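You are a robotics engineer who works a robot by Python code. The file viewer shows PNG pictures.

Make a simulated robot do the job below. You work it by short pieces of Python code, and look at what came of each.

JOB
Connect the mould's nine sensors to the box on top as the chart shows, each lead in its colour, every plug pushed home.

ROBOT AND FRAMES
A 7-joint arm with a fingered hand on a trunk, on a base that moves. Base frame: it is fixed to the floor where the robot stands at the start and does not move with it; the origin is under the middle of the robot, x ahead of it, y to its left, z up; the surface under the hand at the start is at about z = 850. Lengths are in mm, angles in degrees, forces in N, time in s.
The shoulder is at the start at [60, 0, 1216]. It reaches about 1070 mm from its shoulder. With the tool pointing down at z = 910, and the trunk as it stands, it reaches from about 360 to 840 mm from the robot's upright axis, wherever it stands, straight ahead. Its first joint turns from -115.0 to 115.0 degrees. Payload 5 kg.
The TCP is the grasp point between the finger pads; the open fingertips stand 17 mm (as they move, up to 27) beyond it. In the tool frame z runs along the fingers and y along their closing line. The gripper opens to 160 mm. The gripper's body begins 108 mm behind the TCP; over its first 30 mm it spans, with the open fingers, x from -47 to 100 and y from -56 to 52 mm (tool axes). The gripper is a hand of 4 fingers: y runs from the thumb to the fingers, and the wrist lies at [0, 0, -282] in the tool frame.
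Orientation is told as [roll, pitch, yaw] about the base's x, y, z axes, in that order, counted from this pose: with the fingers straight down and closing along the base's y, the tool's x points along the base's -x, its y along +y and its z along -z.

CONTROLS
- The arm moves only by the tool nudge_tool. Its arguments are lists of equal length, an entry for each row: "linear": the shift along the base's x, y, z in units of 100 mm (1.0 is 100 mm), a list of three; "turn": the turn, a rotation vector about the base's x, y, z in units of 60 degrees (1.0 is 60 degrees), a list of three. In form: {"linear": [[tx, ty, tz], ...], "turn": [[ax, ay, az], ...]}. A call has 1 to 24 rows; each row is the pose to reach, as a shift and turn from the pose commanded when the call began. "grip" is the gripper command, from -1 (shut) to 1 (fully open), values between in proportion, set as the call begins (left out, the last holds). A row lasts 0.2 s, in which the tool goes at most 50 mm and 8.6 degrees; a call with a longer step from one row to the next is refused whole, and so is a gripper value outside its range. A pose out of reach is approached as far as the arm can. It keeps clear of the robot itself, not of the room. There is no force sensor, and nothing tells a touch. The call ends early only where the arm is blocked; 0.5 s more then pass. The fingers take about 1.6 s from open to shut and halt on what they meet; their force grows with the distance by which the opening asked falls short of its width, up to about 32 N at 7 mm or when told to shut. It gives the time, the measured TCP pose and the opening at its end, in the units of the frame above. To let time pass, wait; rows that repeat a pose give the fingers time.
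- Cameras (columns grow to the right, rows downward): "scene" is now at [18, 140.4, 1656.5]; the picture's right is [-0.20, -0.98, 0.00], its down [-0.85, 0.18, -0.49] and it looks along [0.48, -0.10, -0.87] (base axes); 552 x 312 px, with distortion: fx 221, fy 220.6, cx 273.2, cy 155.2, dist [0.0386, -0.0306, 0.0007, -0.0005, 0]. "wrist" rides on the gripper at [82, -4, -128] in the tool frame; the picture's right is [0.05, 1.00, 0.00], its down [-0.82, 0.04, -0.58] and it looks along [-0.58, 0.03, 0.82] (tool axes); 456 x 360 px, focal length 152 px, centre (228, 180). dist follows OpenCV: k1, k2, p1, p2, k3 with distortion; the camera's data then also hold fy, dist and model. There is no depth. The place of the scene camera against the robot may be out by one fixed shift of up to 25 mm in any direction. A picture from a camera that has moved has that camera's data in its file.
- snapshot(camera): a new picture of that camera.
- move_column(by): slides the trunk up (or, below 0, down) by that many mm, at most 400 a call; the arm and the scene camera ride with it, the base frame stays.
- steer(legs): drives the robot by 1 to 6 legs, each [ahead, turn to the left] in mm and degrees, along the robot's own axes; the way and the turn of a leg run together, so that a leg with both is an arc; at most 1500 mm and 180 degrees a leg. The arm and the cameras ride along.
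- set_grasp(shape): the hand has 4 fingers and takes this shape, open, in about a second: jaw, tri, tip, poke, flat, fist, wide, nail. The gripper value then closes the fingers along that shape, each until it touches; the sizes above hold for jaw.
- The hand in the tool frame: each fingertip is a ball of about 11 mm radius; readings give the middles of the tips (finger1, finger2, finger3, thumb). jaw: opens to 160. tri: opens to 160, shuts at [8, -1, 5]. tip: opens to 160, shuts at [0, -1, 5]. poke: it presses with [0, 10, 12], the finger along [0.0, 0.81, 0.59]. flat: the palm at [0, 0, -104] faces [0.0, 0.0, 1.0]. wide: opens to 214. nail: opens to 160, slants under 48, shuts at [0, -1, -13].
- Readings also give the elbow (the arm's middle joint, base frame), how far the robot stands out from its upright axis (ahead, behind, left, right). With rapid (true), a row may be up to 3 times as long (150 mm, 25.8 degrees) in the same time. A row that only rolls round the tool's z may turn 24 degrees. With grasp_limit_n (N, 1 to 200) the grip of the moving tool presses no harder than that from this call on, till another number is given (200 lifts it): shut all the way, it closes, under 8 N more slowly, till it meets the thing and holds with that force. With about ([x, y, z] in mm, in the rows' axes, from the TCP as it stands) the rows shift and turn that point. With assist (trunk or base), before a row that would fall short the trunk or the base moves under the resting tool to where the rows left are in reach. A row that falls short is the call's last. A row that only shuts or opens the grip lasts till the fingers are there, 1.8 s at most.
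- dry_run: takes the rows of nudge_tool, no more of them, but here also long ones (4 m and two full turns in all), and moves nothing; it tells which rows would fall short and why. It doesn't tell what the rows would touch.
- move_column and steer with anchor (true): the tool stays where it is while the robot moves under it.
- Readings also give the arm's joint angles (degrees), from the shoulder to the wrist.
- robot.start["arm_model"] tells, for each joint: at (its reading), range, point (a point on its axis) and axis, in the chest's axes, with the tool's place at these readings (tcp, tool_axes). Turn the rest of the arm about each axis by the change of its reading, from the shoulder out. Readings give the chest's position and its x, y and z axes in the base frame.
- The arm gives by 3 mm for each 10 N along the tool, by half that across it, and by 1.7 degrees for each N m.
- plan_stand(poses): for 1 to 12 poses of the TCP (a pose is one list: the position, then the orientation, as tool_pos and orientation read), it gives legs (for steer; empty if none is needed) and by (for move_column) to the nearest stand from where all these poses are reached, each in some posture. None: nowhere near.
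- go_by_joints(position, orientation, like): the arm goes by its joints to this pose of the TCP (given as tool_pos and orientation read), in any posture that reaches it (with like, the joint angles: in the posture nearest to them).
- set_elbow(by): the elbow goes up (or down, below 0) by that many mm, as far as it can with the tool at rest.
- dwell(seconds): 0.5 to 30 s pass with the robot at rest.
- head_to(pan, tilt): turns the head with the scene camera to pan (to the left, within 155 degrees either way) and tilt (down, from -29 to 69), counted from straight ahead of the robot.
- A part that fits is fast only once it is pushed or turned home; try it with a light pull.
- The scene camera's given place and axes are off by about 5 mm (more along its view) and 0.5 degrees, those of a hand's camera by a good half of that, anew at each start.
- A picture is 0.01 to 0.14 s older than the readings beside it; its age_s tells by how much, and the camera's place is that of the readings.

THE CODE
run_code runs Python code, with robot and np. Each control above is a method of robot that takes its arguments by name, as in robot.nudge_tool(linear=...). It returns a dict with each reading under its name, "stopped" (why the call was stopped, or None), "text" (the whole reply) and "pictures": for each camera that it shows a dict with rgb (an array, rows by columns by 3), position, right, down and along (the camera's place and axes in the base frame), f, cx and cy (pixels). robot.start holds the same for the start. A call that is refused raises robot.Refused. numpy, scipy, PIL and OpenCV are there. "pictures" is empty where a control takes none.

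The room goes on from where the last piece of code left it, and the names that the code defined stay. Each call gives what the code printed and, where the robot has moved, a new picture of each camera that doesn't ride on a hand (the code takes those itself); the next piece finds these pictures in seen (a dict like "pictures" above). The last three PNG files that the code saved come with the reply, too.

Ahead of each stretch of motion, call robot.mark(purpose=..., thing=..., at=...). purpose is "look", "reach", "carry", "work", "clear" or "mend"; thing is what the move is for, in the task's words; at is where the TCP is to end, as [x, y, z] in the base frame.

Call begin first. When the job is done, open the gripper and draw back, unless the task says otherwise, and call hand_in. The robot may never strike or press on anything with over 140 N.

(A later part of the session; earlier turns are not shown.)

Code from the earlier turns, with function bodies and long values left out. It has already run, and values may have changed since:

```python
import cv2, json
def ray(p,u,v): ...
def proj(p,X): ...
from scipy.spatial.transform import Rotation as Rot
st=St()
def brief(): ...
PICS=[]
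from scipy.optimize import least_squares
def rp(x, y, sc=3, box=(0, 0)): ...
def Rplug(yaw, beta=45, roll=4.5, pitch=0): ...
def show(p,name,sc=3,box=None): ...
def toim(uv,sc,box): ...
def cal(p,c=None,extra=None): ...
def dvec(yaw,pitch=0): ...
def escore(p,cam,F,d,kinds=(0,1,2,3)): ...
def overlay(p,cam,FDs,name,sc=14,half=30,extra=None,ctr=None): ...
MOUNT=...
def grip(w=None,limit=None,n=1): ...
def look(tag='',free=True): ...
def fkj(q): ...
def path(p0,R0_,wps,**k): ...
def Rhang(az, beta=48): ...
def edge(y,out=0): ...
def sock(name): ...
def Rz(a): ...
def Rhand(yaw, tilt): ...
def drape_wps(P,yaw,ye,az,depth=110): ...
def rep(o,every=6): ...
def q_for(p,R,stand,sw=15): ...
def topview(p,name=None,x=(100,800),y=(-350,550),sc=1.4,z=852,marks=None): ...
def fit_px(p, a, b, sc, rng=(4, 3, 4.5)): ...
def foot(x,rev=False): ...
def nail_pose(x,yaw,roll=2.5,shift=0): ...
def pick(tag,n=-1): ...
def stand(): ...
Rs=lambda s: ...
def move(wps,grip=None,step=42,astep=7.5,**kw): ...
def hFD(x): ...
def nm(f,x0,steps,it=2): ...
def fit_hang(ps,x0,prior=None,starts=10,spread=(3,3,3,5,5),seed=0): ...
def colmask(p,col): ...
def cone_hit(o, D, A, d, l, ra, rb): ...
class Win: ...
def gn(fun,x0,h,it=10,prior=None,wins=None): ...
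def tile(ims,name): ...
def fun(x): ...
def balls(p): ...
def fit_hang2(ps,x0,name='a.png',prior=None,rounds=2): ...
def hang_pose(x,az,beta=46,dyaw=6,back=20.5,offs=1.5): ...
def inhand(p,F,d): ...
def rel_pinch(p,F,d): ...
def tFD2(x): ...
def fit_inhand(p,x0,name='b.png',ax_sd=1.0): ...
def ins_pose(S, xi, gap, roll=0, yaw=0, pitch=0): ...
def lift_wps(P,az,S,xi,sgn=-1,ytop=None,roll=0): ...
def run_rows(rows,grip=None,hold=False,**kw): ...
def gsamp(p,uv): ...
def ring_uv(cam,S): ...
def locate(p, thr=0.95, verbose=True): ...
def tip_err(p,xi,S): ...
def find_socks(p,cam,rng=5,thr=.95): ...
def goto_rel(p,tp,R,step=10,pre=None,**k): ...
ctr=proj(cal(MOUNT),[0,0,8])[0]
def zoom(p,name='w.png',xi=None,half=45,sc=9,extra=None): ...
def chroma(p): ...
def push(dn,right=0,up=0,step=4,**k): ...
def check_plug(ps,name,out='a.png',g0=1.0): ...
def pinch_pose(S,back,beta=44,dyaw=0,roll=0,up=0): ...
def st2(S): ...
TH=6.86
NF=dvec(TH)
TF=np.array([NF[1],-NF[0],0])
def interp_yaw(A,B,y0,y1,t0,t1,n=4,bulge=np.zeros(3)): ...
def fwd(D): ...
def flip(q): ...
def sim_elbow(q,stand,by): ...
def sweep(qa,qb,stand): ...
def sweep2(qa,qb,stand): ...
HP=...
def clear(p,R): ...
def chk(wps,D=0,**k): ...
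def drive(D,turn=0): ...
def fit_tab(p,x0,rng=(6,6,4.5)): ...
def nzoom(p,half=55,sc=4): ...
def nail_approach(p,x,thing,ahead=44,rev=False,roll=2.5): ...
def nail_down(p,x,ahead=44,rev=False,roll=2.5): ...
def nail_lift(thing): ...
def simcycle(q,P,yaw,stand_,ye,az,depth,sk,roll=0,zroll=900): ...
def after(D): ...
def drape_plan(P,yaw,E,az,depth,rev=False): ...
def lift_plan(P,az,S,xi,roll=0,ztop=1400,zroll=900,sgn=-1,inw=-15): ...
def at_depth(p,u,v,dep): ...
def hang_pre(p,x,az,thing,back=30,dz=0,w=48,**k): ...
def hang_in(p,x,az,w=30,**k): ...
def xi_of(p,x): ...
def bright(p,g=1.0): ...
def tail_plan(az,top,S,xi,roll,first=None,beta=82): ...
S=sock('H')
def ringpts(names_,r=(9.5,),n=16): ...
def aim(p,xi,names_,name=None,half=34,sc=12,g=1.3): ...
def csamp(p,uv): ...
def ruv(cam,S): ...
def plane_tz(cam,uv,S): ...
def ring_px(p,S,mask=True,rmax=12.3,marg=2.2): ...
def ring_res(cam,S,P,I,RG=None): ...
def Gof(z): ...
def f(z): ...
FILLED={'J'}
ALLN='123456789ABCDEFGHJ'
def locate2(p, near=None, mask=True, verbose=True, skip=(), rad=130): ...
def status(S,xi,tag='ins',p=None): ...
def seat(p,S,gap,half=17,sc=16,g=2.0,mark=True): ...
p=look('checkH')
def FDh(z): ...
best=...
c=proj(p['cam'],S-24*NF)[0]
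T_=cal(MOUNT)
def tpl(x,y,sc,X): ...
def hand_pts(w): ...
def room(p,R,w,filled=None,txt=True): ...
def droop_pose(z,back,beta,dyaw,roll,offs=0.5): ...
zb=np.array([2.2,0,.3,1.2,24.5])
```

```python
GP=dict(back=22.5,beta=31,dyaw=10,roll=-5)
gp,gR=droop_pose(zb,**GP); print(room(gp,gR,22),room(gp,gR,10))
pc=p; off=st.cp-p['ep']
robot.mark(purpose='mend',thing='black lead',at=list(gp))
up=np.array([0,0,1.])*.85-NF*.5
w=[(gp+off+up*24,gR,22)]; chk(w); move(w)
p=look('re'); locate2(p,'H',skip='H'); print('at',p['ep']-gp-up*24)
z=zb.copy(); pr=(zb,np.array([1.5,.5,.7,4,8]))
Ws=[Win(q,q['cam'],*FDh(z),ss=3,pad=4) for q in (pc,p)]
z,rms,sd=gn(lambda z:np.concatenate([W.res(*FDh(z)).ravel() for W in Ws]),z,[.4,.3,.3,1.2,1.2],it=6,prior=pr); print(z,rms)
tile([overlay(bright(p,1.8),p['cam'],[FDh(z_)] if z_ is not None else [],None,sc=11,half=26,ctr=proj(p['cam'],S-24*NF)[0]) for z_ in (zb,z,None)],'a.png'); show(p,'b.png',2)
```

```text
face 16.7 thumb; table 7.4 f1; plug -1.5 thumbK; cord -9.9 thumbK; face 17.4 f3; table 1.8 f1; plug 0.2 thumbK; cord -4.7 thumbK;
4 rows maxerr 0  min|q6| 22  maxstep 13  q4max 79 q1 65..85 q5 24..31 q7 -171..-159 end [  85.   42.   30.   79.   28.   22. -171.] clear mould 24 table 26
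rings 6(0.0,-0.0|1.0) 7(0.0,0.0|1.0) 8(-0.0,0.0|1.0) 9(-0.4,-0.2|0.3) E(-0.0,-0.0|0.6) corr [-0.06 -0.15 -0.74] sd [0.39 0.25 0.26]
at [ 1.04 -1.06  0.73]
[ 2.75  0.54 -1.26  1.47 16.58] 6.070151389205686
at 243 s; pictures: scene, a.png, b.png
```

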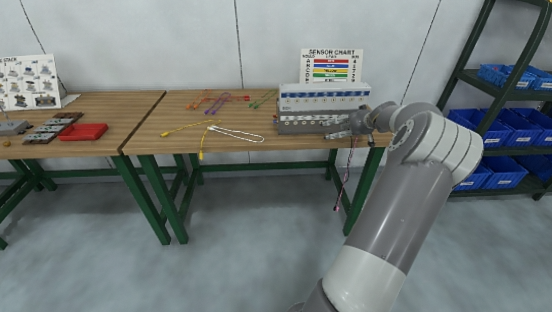

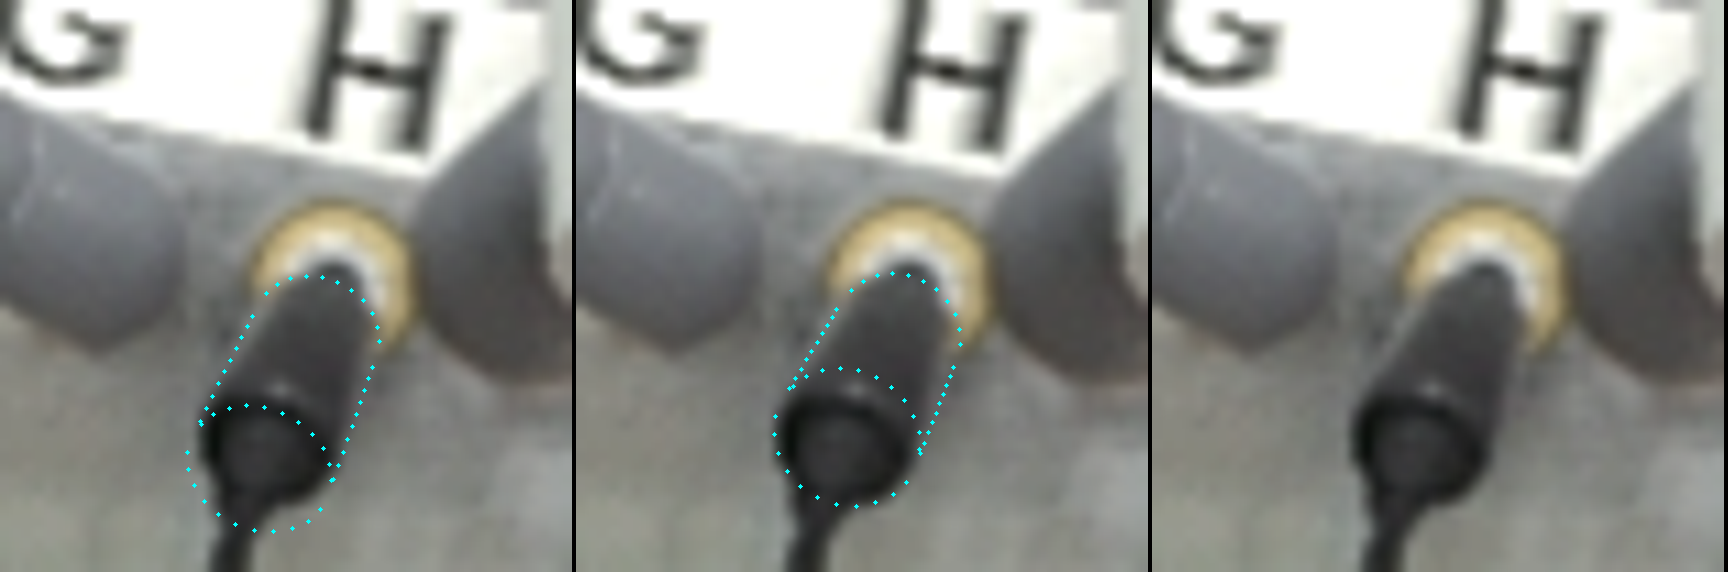

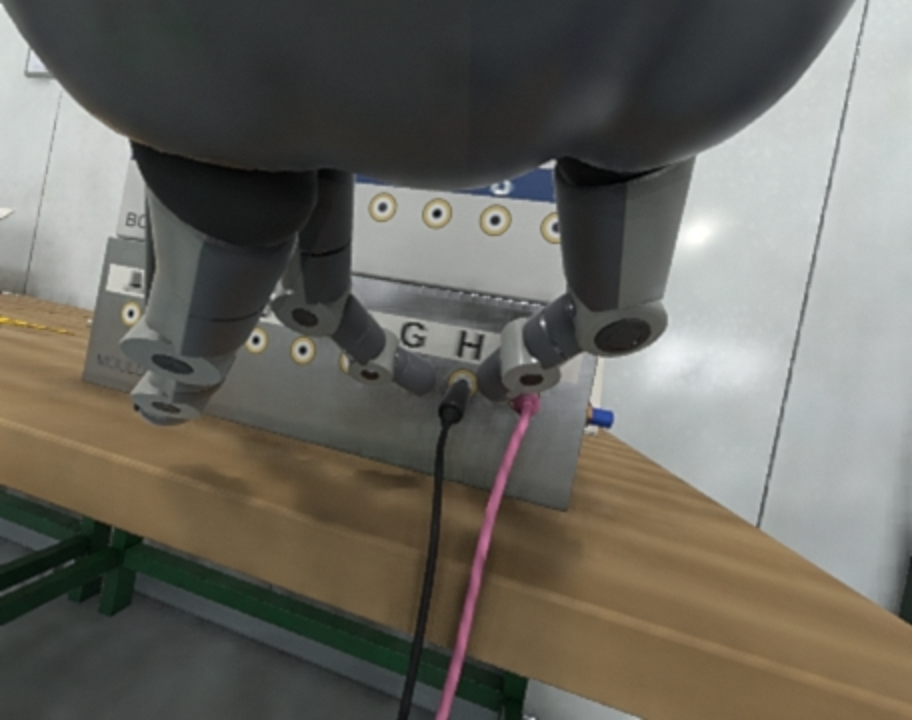

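```python
pd_=p
# hand-read points: centre of the rear face and top of the front rim
def boxof(q,half): c=proj(q['cam'],S-24*NF)[0]; return (int(455-c[0])-half,int(359-c[1])-half)
ra=rp(367,583,14,boxof(pc,26)); rb_=rp(1421-1152,449,11,boxof(pd_,26)); fa=rp(408,291,14,boxof(pc,26))
def f(z):
    F,d=FDh(z); u=np.cross(np.cross(d,[0,0,1]),d); u/=np.linalg.norm(u)
    return np.r_[proj(pc['cam'],F-28*d)[0]-ra,proj(pd_['cam'],F-28*d)[0]-rb_,(proj(pc['cam'],F+7.2*u)[0]-fa)[1]]/.4
s_=least_squares(lambda z:np.r_[f(z),z[1]/.5,(z[2]+.3)/.8],zb); zb=s_.x; print(zb,s_.fun.round(1))
tile([overlay(bright(q,1.8),q['cam'],[FDh(zb)],None,sc=11,half=26,ctr=proj(q['cam'],S-24*NF)[0]) for q in (pc,pd_)],'a.png')
GP=dict(back=22.5,beta=35,dyaw=10,roll=-6); gp,gR=droop_pose(zb,**GP); print(room(gp,gR,22),room(gp,gR,10)); print(gp-p['ep'])
```

```text
[ 4.11  0.1  -1.07  2.26 18.85] [ 0.7 -1.4 -0.6  0.2  1.9  0.2 -1. ]
face 15.4 thumb; table 9.7 f1; plug -2.8 thumbK; cord -9.1 thumbK; face 16.9 thumb; table 3.9 f1; plug -0.9 thumbK; cord -5.2 thumbK;
[ 11.74   1.8  -19.2 ]
at 243 s; pictures: a.png
```

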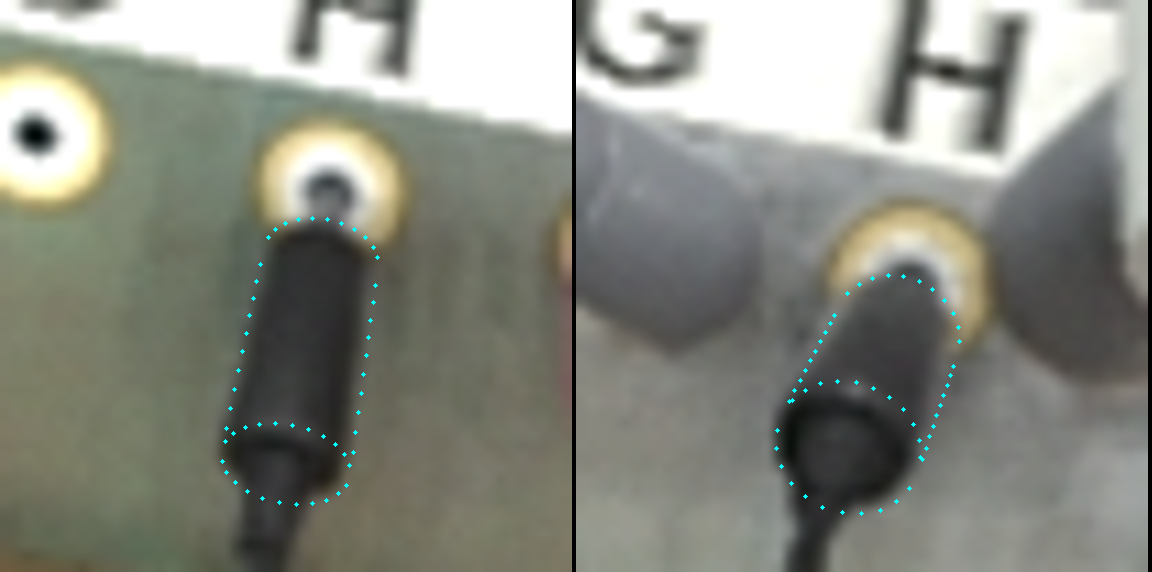

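```python
GP=dict(back=22.5,beta=35,dyaw=10,roll=-9); gp,gR=droop_pose(zb,**GP); gp=gp-.6*TF; print(room(gp,gR,22),room(gp,gR,10))
chk([(gp,gR)],step=6)
goto_rel(p,gp,gR,step=6)
p=look('re'); locate2(p,'H',skip='H'); print('at',p['ep']-gp,rel_pinch(p,*FDh(zb)),p['tips']); brief()
tile([overlay(bright(p,1.8),p['cam'],[FDh(z_)] if z_ is not None else [],None,sc=11,half=34,ctr=proj(p['cam'],S-24*NF)[0]) for z_ in (zb,None)],'a.png')
```

```text
face 15.7 thumb; table 4.1 f1; plug -0.9 thumbK; cord -7.2 thumbK; face 17.0 f3; table -0.4 f1; plug 1.0 thumbK; cord -3.6 thumbK;
4 rows maxerr 0  min|q6| 22  maxstep 1  q4max 78 q1 80..84 q5 29..29 q7 -172..-172 end [  80.   43.   24.   77.   29.   22. -172.] clear mould 12 table 2
rings 8(0.0,-0.0|0.6) A(-0.0,0.0|1.0) corr [-0.1   0.19 -0.22] sd [0.5  0.31 0.39]
at [-0.96  2.31  2.03] {'back': np.float64(22.1), 'pinch_left': np.float64(4.3), 'pinch_up': np.float64(2.3), 'beta': np.float64(35.3), 'dyaw': np.float64(10.1)} [[29.8, 121.9, -13.2], [-0.2, 21.4, 5.7], [-29.7, 124.6, -14.9], [-0.1, -20.2, 3.0]]
t 244.4 pos [282.7, -495.1, 906.5] ori [-18.9, -51.0, 30.8] w 20.8 cmd-meas [ 0.27 -0.9  -1.96] q [83.2, 44.1, 29.6, 77.1, 19.0, 20.2, -164.4] stop None
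at 244 s; pictures: scene, a.png
```

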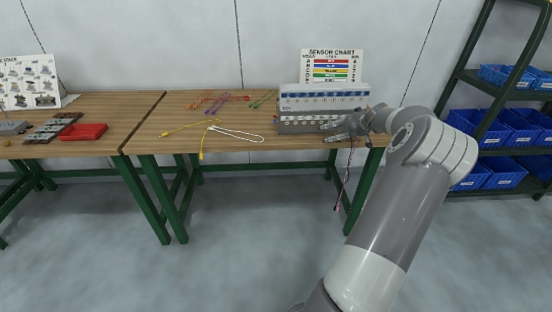

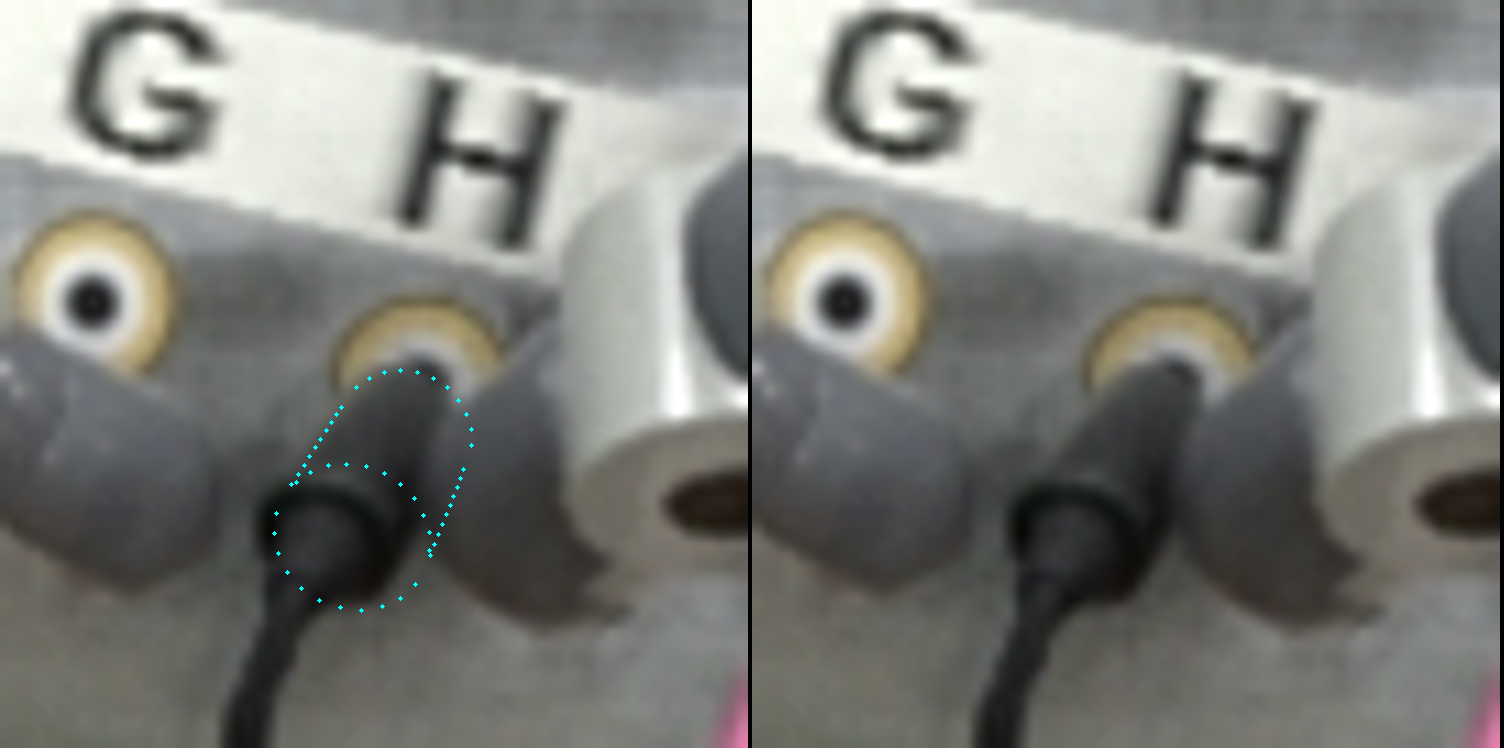

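```python
grip(limit=20); brief()
p=look('re'); locate2(p,'H',skip='H'); print(rel_pinch(p,*FDh(zb)),p['tips'])
F,d=inhand(p,*FDh(zb)); x0=np.r_[F-20*d,np.degrees(np.arctan2(d[2],-d[0])),-np.degrees(np.arcsin(d[1]))]; print(x0)
tile([zoom(bright(p,1.8),None,x0,half=26,sc=13),zoom(bright(p,1.8),None,None,half=26,sc=13)],'a.png')
```

```text
t 246.0 pos [283.7, -495.2, 905.1] ori [-18.8, -51.0, 30.6] w 11.4 cmd-meas [-0.73 -0.8  -0.56] q [83.1, 44.2, 29.6, 76.9, 19.1, 20.3, -164.5] stop None
rings 8(0.1,-0.1|0.5) A(0.0,-0.0|1.0) G(0.2,0.6|0.3) corr [-0.45  0.41  0.12] sd [0.52 0.3  0.37]
{'back': np.float64(21.8), 'pinch_left': np.float64(2.3), 'pinch_up': np.float64(0.9), 'beta': np.float64(35.2), 'dyaw': np.float64(10.0)} [[29.9, 102.9, 1.8], [0.2, 15.7, 5.8], [-29.5, 102.2, 0.8], [0.6, -18.0, 4.3]]
[-0.58 -3.71  7.05 35.24  9.98]
at 246 s; pictures: scene, a.png
```

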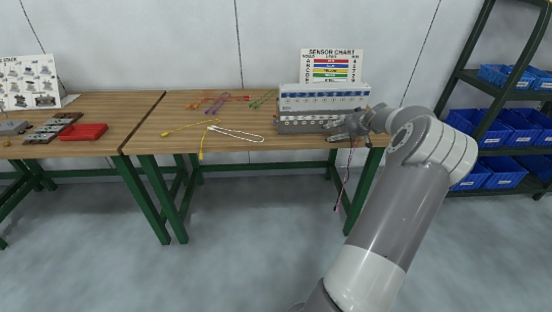

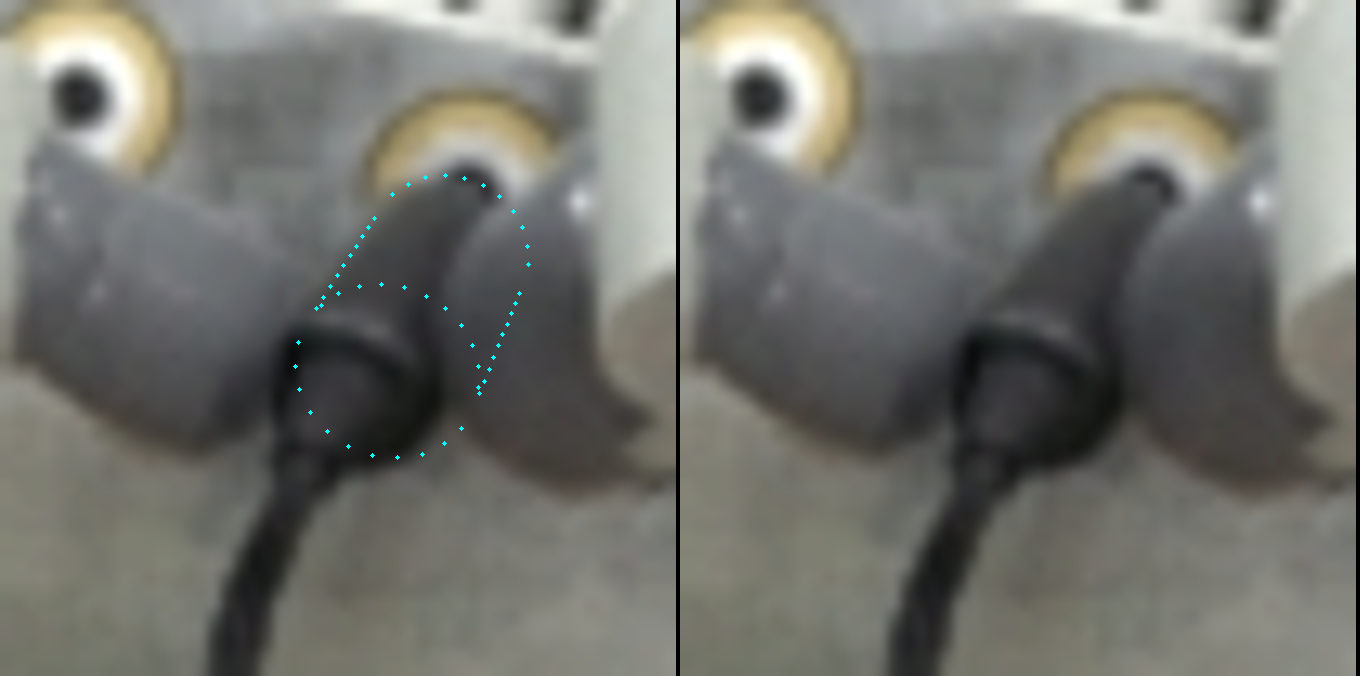

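```python
def zbox(half): return (int(455-ctr[0])-half,int(359-ctr[1])-half)
rr=rp(357,392,13,zbox(26))
s_=least_squares(lambda z:proj(p['cam'],(lambda F,d:F-28*d)(*FDh([4.,0,-.8,*z])))[0]-rr,[2,19]); zb=np.array([4.,0,-.8,*s_.x]); print(zb)
F,d=inhand(p,*FDh(zb)); xi=np.r_[F-20*d,np.degrees(np.arctan2(d[2],-d[0])),-np.degrees(np.arcsin(d[1]))]; print(xi)
RL=-12
print('home',room(*ins_pose(S,xi,.6,RL),10))
tipT=F+12*d; tp1,R1=ins_pose(S,xi,8.3,RL); tip0=p['ep']+p['eR']@tipT; tip1=tp1+R1@tipT; rv=Rot.from_matrix(R1@p['eR'].T).as_rotvec(); off=st.cp-p['ep']; dRc=st.cR.T@p['eR']
w=[]
for s in np.linspace(0,1,6)[1:]:
    R=Rot.from_rotvec(rv*s).as_matrix()@p['eR']; w.append((tip0+(tip1-tip0)*s-R@tipT+off,R@dRc.T))
chk(w); print([room(a-off,b,10) for a,b in w[::2]])
move(w,hold=True,grasp_limit_n=200)
p=status(S,xi); tile([aim(p,xi,'GH',g=1.6),zoom(bright(p,1.6),None,None,half=34,sc=12)],'a.png')
```

```text
[ 4.    0.   -0.8  -0.61 22.71]
[ 0.01 -1.9   8.6  31.73 13.18]
home face 9.7 thumb; table 23.6 f1; plug 7.7 thumbK; cord 12.5 thumbK;
5 rows maxerr 0  min|q6| 28  maxstep 10  q4max 73 q1 60..76 q5 -4..16 q7 -161..-153 end [  60.   49.   -1.   49.   -4.   62. -153.] clear mould 12 table 6
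['face 17.7 thumb; table 4.5 f1; plug 4.2 thumbK; cord 0.2 thumbK;', 'face 18.0 thumb; table 13.6 f1; plug 6.6 thumbK; cord 5.5 thumbK;', 'face 17.4 thumb; table 23.8 f1; plug 8.3 thumb; cord 12.4 thumbK;']
rings A(0.0,-0.0|1.0) G(-0.1,0.4|0.4) corr [-0.23 -0.32 -0.2 ] sd [0.58 0.58 0.53]
{'gap': 9.1, 'tip_right': -0.08, 'tip_up': -0.51, 'yaw': 0.2, 'pitch': -0.1} lag n,t,z [ 0.7  0.8 -0.9] w 12.3 [0.4, 15.0, 5.0] [-0.4, -15.9, 3.0] dR [ 0.06 -0.07  0.16]
at 248 s; pictures: scene, a.png
```

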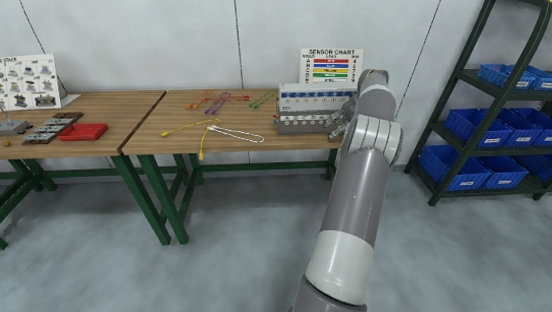

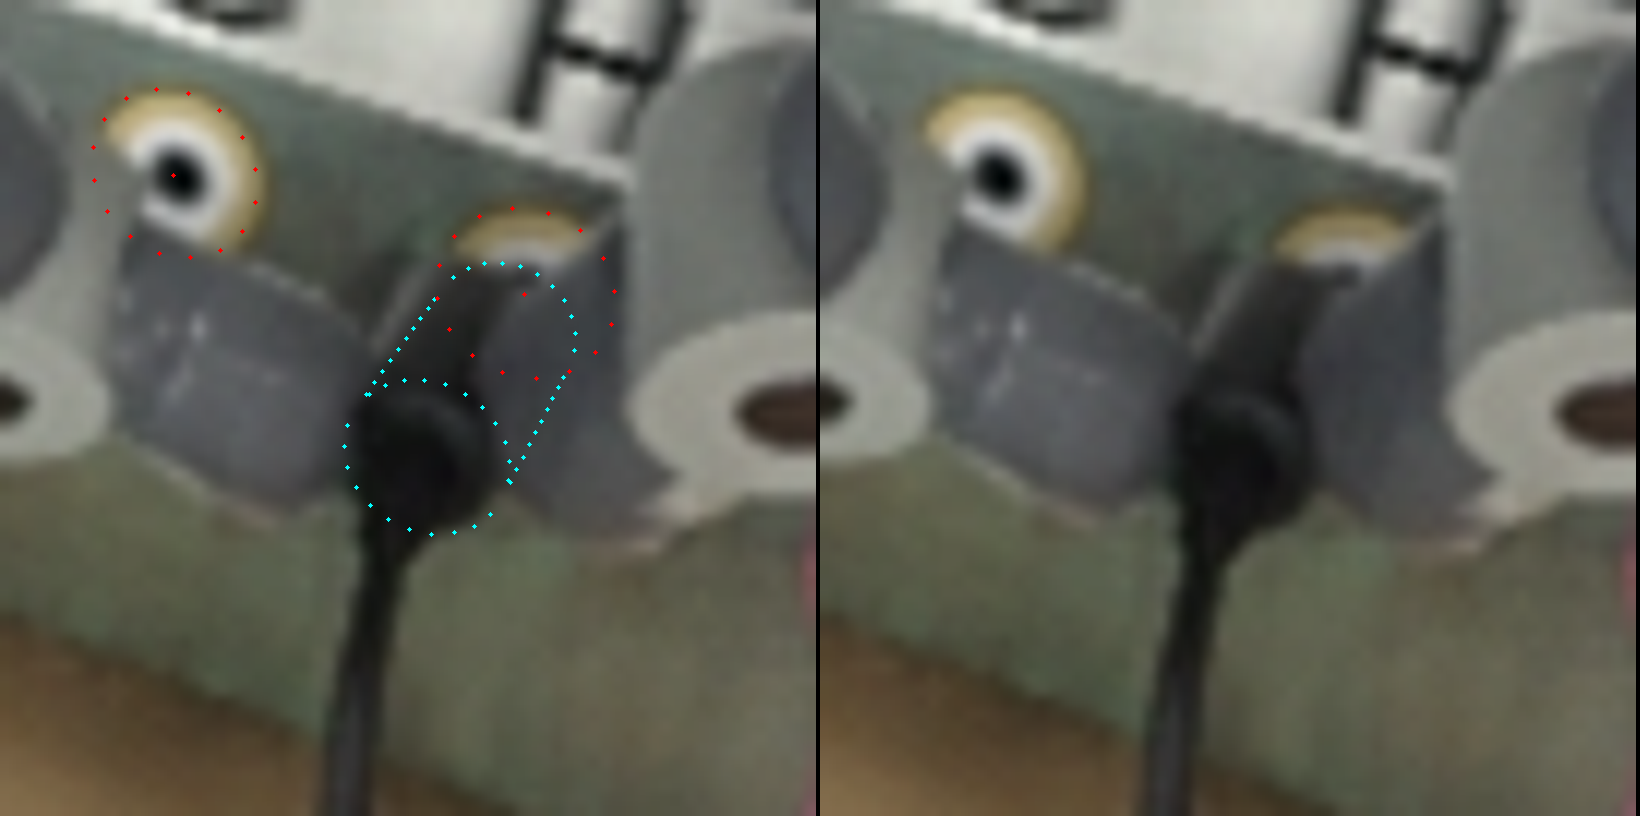

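```python
robot.mark(purpose='work',thing='black lead',at=list(ins_pose(S,xi,.6,RL)[0]))
def f3gap(p,S): return round((S-p['ep']-p['eR']@np.array(p['tips'][2]))@NF,1)
push(11,up=.4,step=2.5)
p=status(S,xi); print('f3',f3gap(p,S)); tile([aim(p,xi,'GH',g=1.6),zoom(bright(p,1.6),None,None,half=34,sc=12)],'a.png')
```

```text
rings A(-0.0,-0.0|1.0) corr [0.13 0.02 0.32] sd [0.58 0.76 0.62]
{'gap': 4.9, 'tip_right': 2.69, 'tip_up': -0.8, 'yaw': 0.1, 'pitch': -0.5} lag n,t,z [ 7.5 -1.9 -0.5] w 13.3 [0.4, 15.0, 5.0] [-0.4, -15.2, 2.0] dR [-0.01  0.39  0.08]
f3 24.4
at 249 s; pictures: scene, a.png
```

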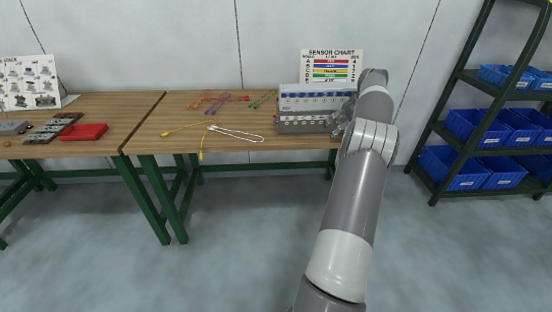

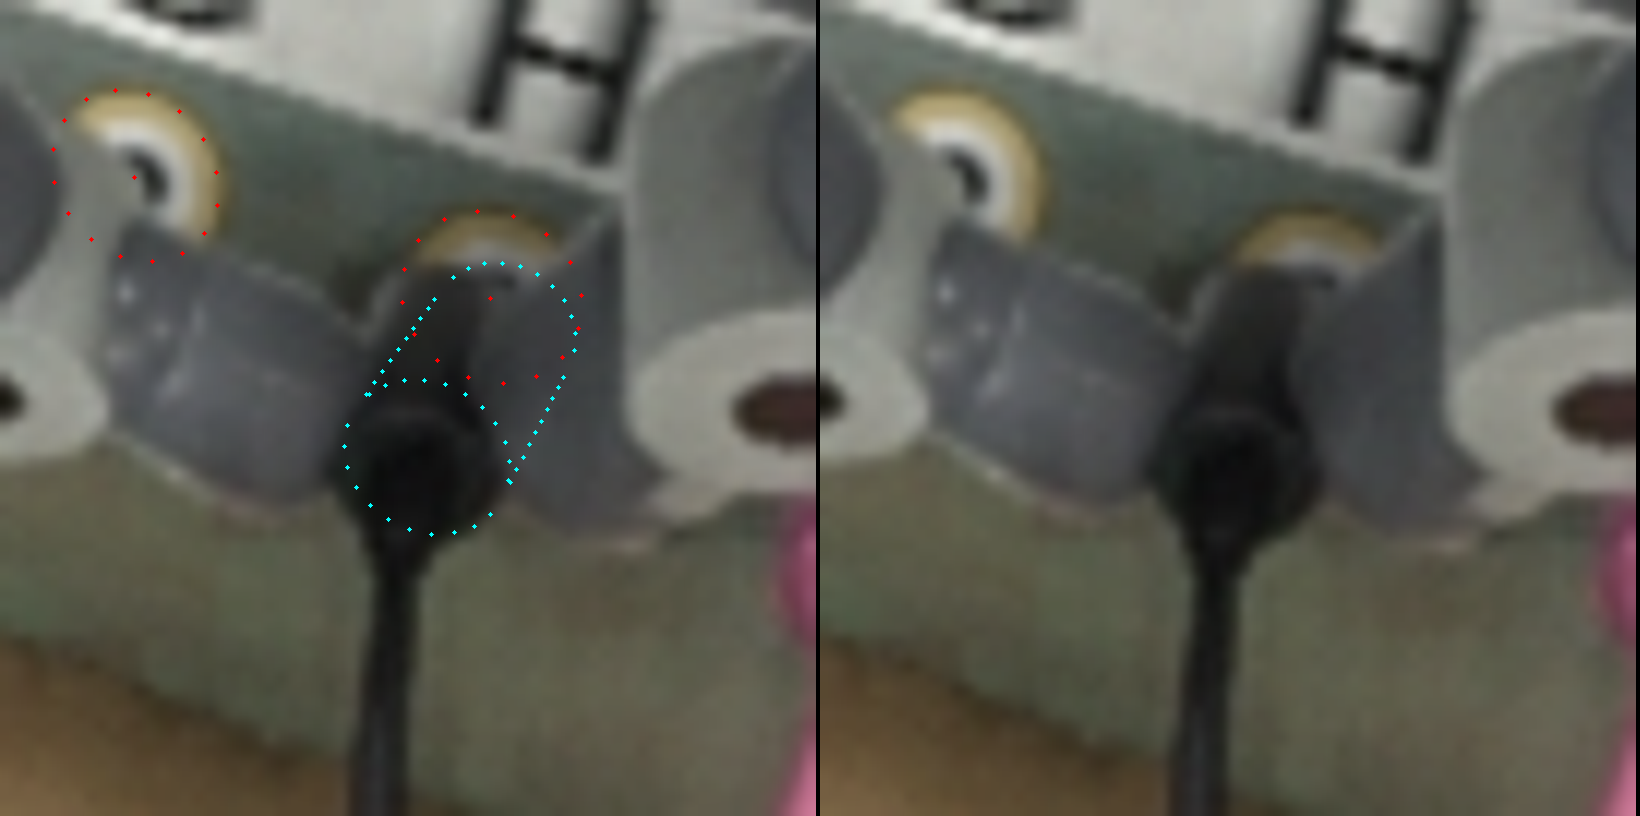

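```python
pl1=pick('ins',-2); pl2=p
robot.mark(purpose='mend',thing='black lead',at=list(st.cp-12*NF))
push(-12,step=6)
p=status(S,xi)
def enh(q,lo=15,hi=130,gam=.8):
    r=dict(q); r['rgb']=(np.clip((q['rgb'].astype(float)-lo)/(hi-lo),0,1)**gam*255).astype(np.uint8); return r
tile([overlay(enh(q),cal(MOUNT),[],None,sc=17,half=17,ctr=ctr+[-3,-1]) for q in (pl1,pl2,p)],'a.png')
tile([overlay(enh(q),cal(MOUNT),[tFD2(xi)],None,sc=17,half=17,ctr=ctr+[-3,-1]) for q in (pl1,pl2,p)],'b.png')
```

```text
rings A(0.0,-0.0|1.0) G(0.2,1.2|0.3) H(1.2,-1.1|0.2) corr [ 0.13 -0.2  -0.1 ] sd [0.57 0.54 0.53]
{'gap': 8.4, 'tip_right': 2.05, 'tip_up': -0.8, 'yaw': 0.3, 'pitch': -0.1} lag n,t,z [-0.9 -1.4 -0.2] w 13.3 [0.4, 15.0, 5.0] [0.0, -17.1, 3.0] dR [ 0.05 -0.08  0.22]
at 251 s; pictures: scene, a.png, b.png
```

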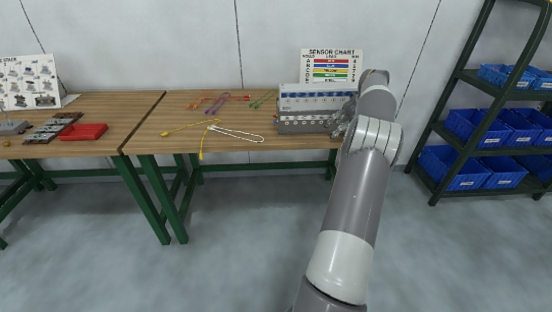

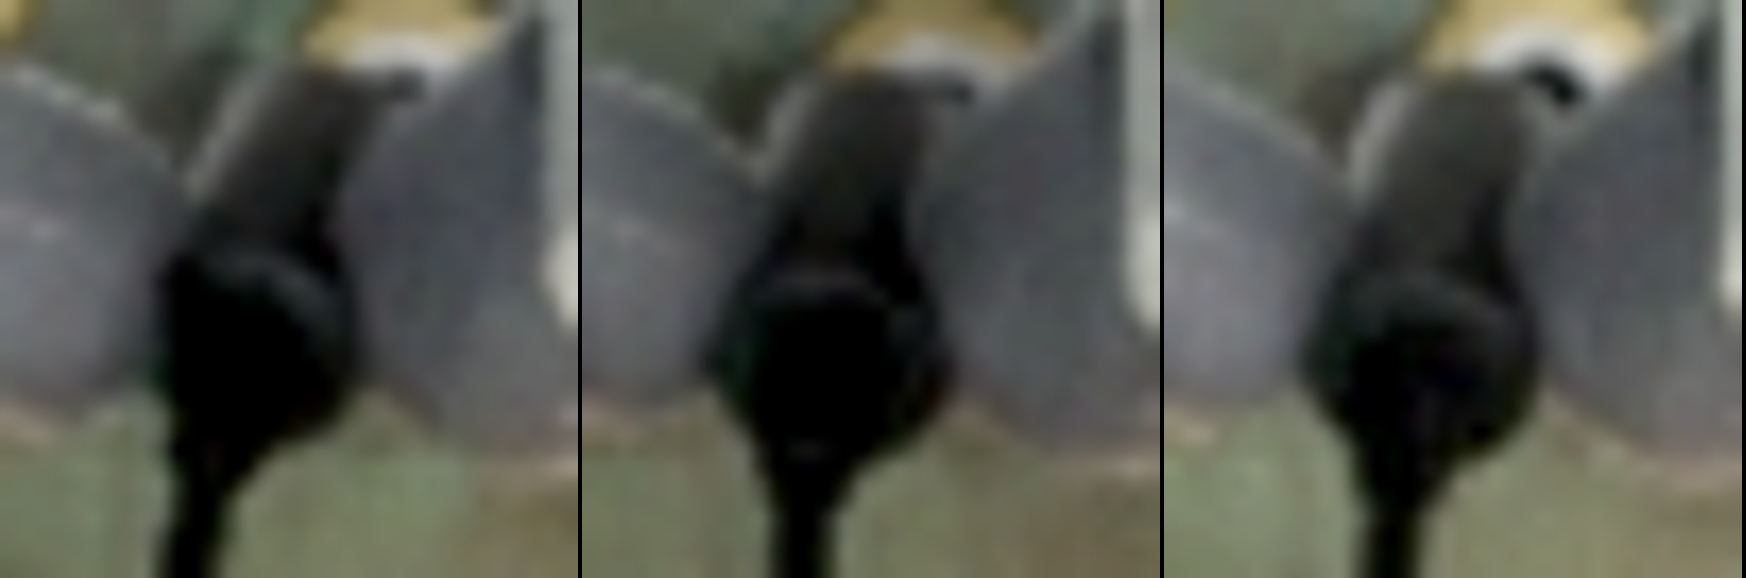

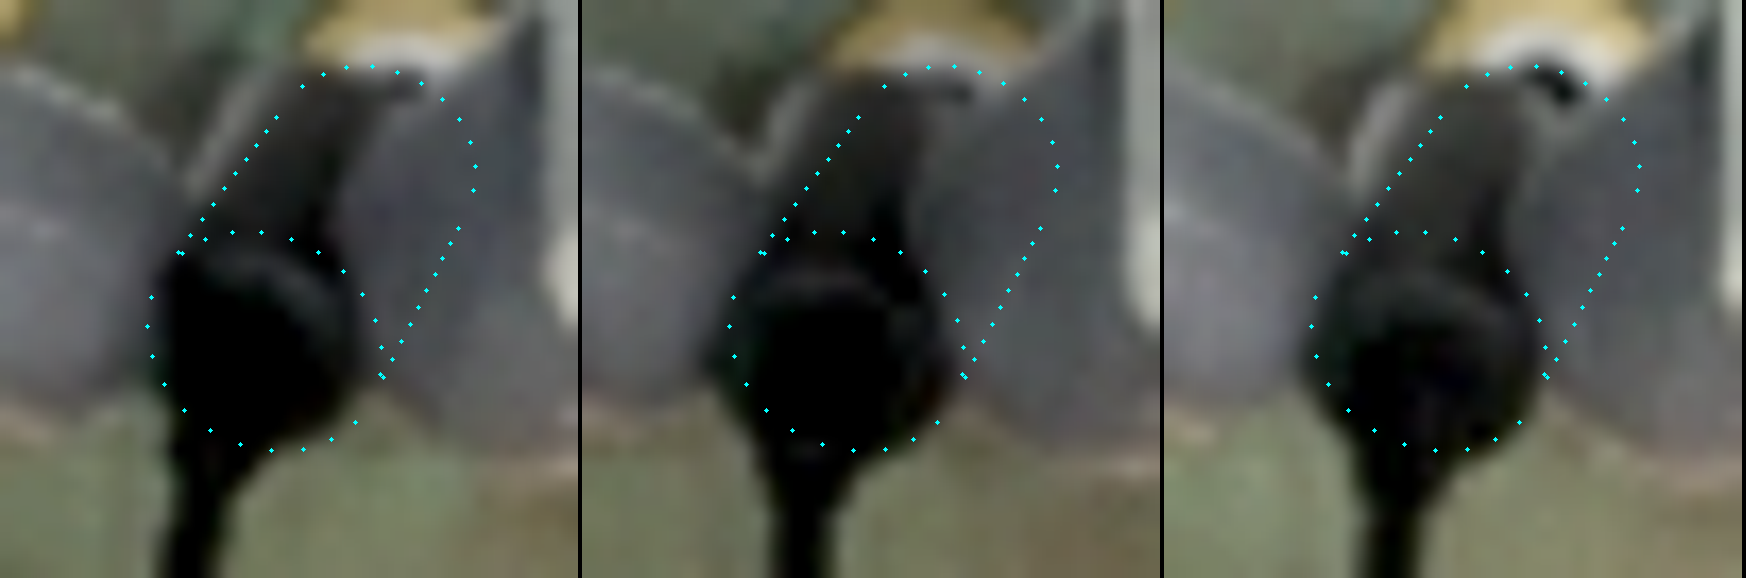

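```python
c_=ctr+[-3,-1]; bx=(int(455-c_[0])-17,int(359-c_[1])-17)
def xi_from(rear,front,x0,ax):
    F0,d0=tFD2(x0)
    def f(x):
        F,d=tFD2(x); return np.r_[proj(T_,F-28*d)[0]-rear,proj(T_,F)[0]-front,(F-F0)@d0-ax]
    return least_squares(f,x0).x
xi_old=xi.copy(); xi=xi_from(rp(256,363,17,bx),rp(291,175,17,bx),xi_old,-5.7); print(xi,tip_err(p,xi,S))
xf,rms,sd,z=fit_inhand(p,xi,'c.png',ax_sd=.7); print(xf,rms,tip_err(p,xf,S))
tile([overlay(enh(p),T_,[tFD2(x_)],None,sc=17,half=17,ctr=c_) for x_ in (xi,xf)],'a.png')
for yw in (0,2,6): print(yw,room(*ins_pose(S,xi,6,RL,yaw=yw),10))
```

```text
[ 3.63 -0.17  4.81 32.74  2.16] {'gap': np.float64(14.2), 'tip_right': np.float64(-4.58), 'tip_up': np.float64(-1.43), 'yaw': np.float64(10.9), 'pitch': np.float64(-3.3)}
[ 3.46 -0.94  4.41 31.53  5.76] 4.48461101039863 {'gap': np.float64(13.8), 'tip_right': np.float64(-2.12), 'tip_up': np.float64(0.22), 'yaw': np.float64(7.6), 'pitch': np.float64(-1.4)}
0 face -7.5 f3; table 20.6 f1; plug 6.5 thumb; cord 11.4 thumbK;
2 face -4.1 f3; table 20.6 f1; plug 6.0 thumb; cord 10.8 thumbK;
6 face 2.7 f3; table 20.6 f1; plug 4.9 thumb; cord 10.0 thumbK;
at 251 s; pictures: c.png, a.png
```

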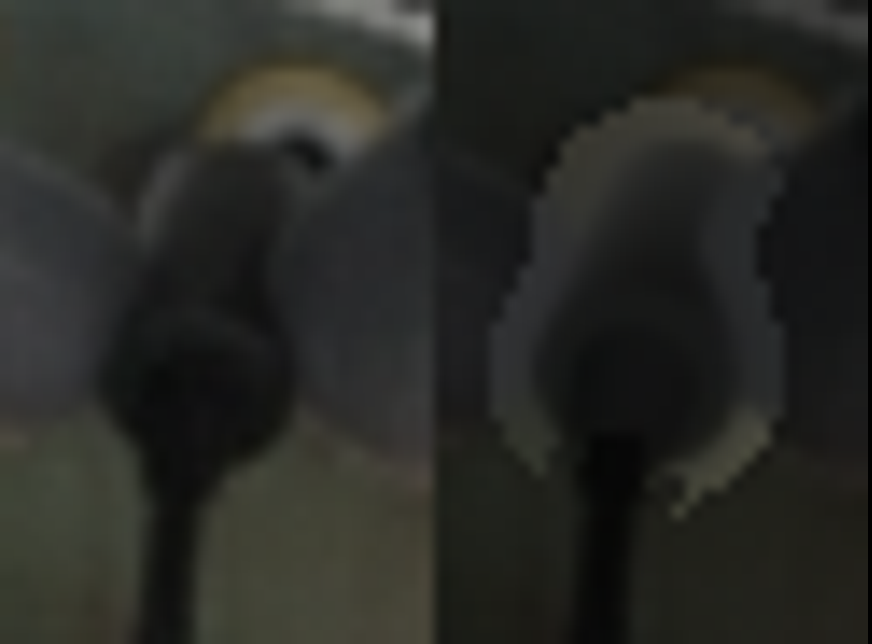

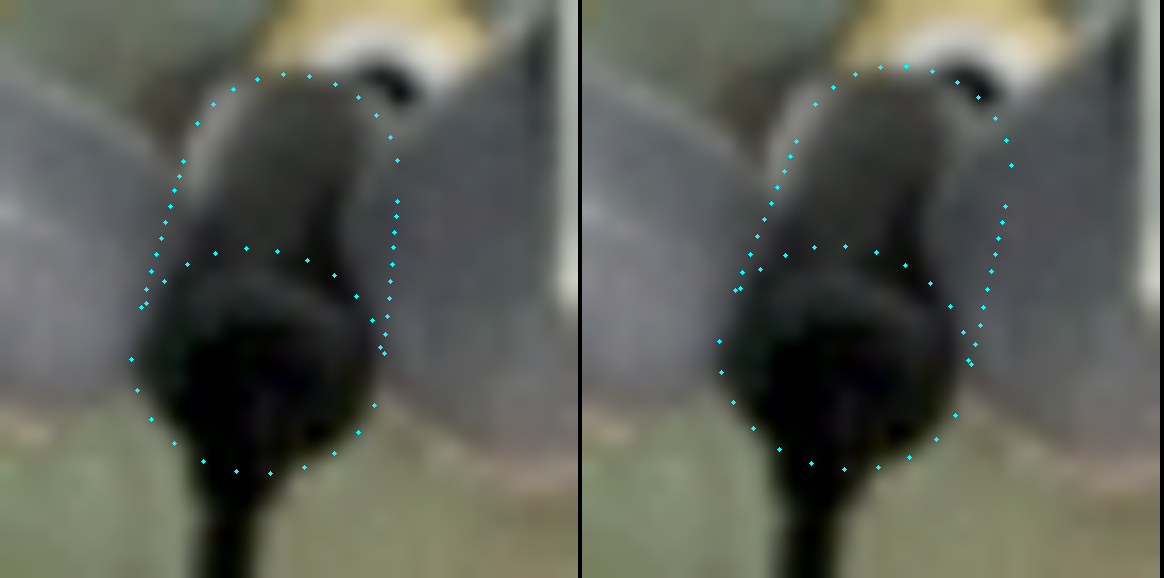

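```python
def tip_pose(S,xi,gap,roll=0,yaw=0,pitch=0):
    # like ins_pose, but the pin's tip lies on the socket's axis
    tp,R=ins_pose(S,xi,0,roll,yaw,pitch); F,d=tFD2(xi); return S+(12-gap)*NF-R@(F+12*d),R
tp,R=tip_pose(S,xi,14,RL,yaw=7); print(room(*tip_pose(S,xi,7,RL,yaw=7),10))
goto_rel(p,tp,R,step=3)
p=status(S,xi); print('f3',f3gap(p,S))
def aim2(p,xi,S,g=True):
    c_=ctr+[-3,0]; half=20; sc=15; im=overlay(enh(p,10,170) if g else p,T_,[tFD2(xi)],None,sc=sc,half=half,ctr=c_); box=(int(455-c_[0])-half,int(359-c_[1])-half); box=box+(box[0]+2*half,box[1]+2*half)
    k=min(ALLN,key=lambda k:np.linalg.norm(sock(k)-S))
    for a in toim(proj(p['cam'],np.r_[ringpts(k,(10.5,),20),ringpts(k,(3.1,),8)]),sc,box): cv2.circle(im,(int(round(a[0])),int(round(a[1]))),2,(255,0,0),-1)
    F,d=tFD2(xi); a=toim(proj(T_,F+12*d),sc,box)[0]; cv2.drawMarker(im,(int(round(a[0])),int(round(a[1]))),(0,255,0),cv2.MARKER_CROSS,14,1)
    return np.hstack([im,overlay(enh(p,10,170) if g else p,T_,[],None,sc=sc,half=half,ctr=c_)])
tile([aim2(p,xi,S)],'a.png')
```

```text
face 5.3 f3; table 20.6 f1; plug 3.2 thumb; cord 9.1 thumbK;
rings A(-0.0,0.0|1.0) B(0.0,-0.0|1.0) corr [-0.07  0.15 -0.04] sd [0.55 0.68 0.51]
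{'gap': 13.4, 'tip_right': -0.37, 'tip_up': 0.32, 'yaw': 6.7, 'pitch': -0.1} lag n,t,z [-1.4 -0.8 -0.6] w 13.3 [0.4, 15.0, 5.0] [-0.4, -15.2, 2.4] dR [ 0.08  0.03 -0.06]
f3 19.7
at 253 s; pictures: scene, a.png
```

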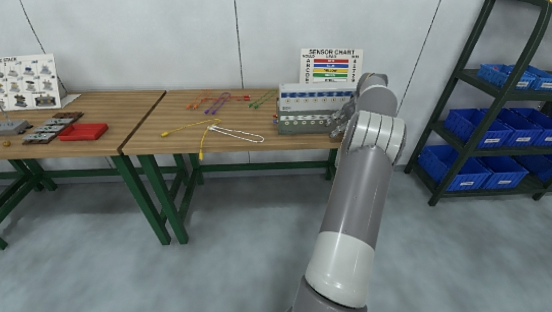

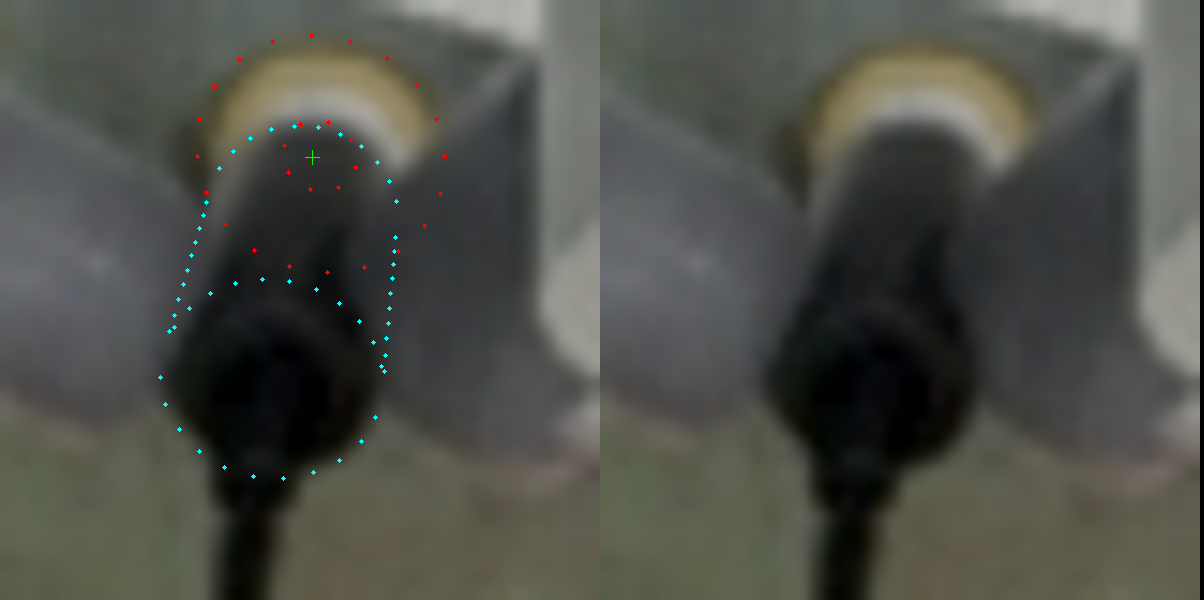

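```python
robot.mark(purpose='work',thing='black lead',at=list(ins_pose(S,xi,.6,RL)[0]))
push(6.5,right=-.1,up=-.3,step=2.5)
p=status(S,xi); print('f3',f3gap(p,S)); tile([aim2(p,xi,S)],'a.png')
```

```text
rings A(-0.0,0.0|1.0) B(0.0,-0.0|1.0) H(0.2,1.0|0.2) corr [ 0.05  0.12 -0.47] sd [0.55 0.52 0.53]
{'gap': 9.3, 'tip_right': -0.76, 'tip_up': -1.24, 'yaw': 6.6, 'pitch': -0.4} lag n,t,z [ 1.  -0.5  0.5] w 13.3 [0.4, 15.0, 5.0] [-0.4, -15.2, 2.4] dR [ 0.09  0.32 -0.18]
f3 15.9
at 254 s; pictures: scene, a.png
```

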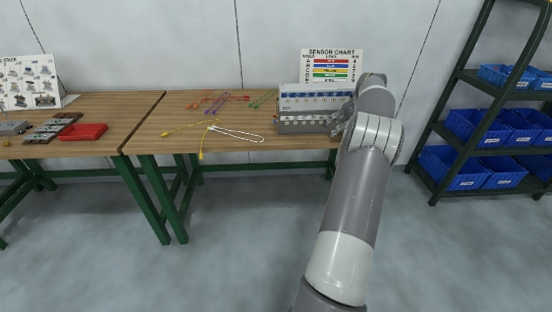

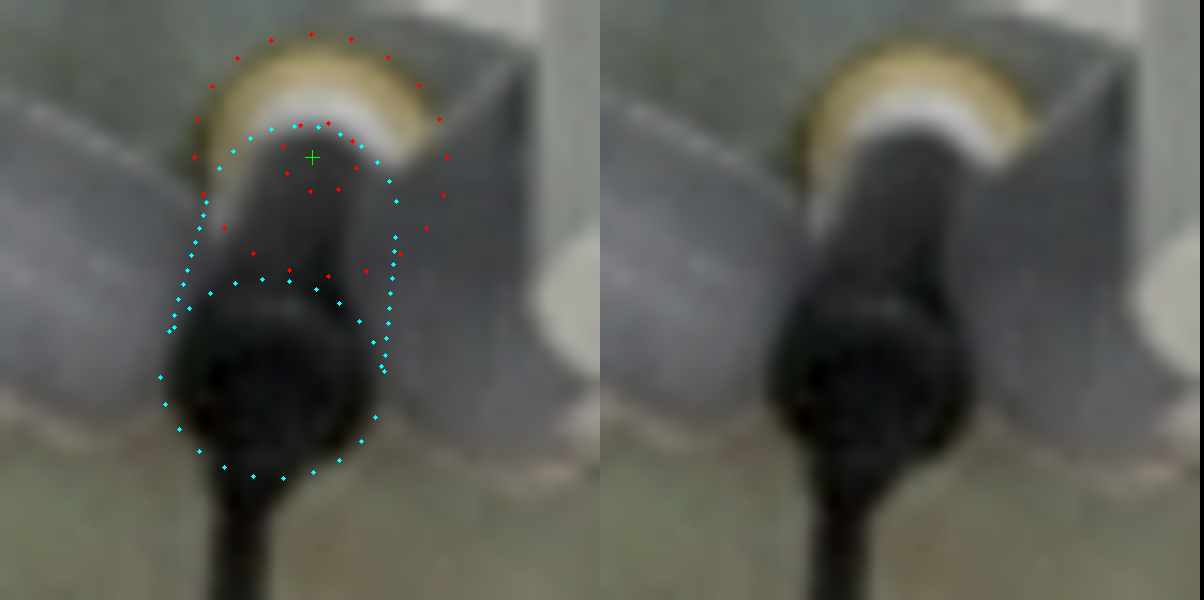

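```python
pprev=p
push(3.5,right=-.2,up=.6,step=2)
p=status(S,xi); print('f3',f3gap(p,S)); tile([aim2(p,xi,S),aim2(pprev,xi,S)[:,600:]],'a.png')
```

```text
rings A(-0.0,0.0|1.0) B(0.1,0.0|1.0) corr [-0.51  0.24 -0.44] sd [0.61 0.73 0.59]
{'gap': 6.8, 'tip_right': -0.65, 'tip_up': -0.52, 'yaw': 6.6, 'pitch': -0.5} lag n,t,z [ 2.  -0.8  0.4] w 13.2 [0.4, 15.0, 5.0] [-0.3, -14.7, 0.4] dR [-0.02  0.42 -0.14]
f3 13.5
at 254 s; pictures: scene, a.png
```

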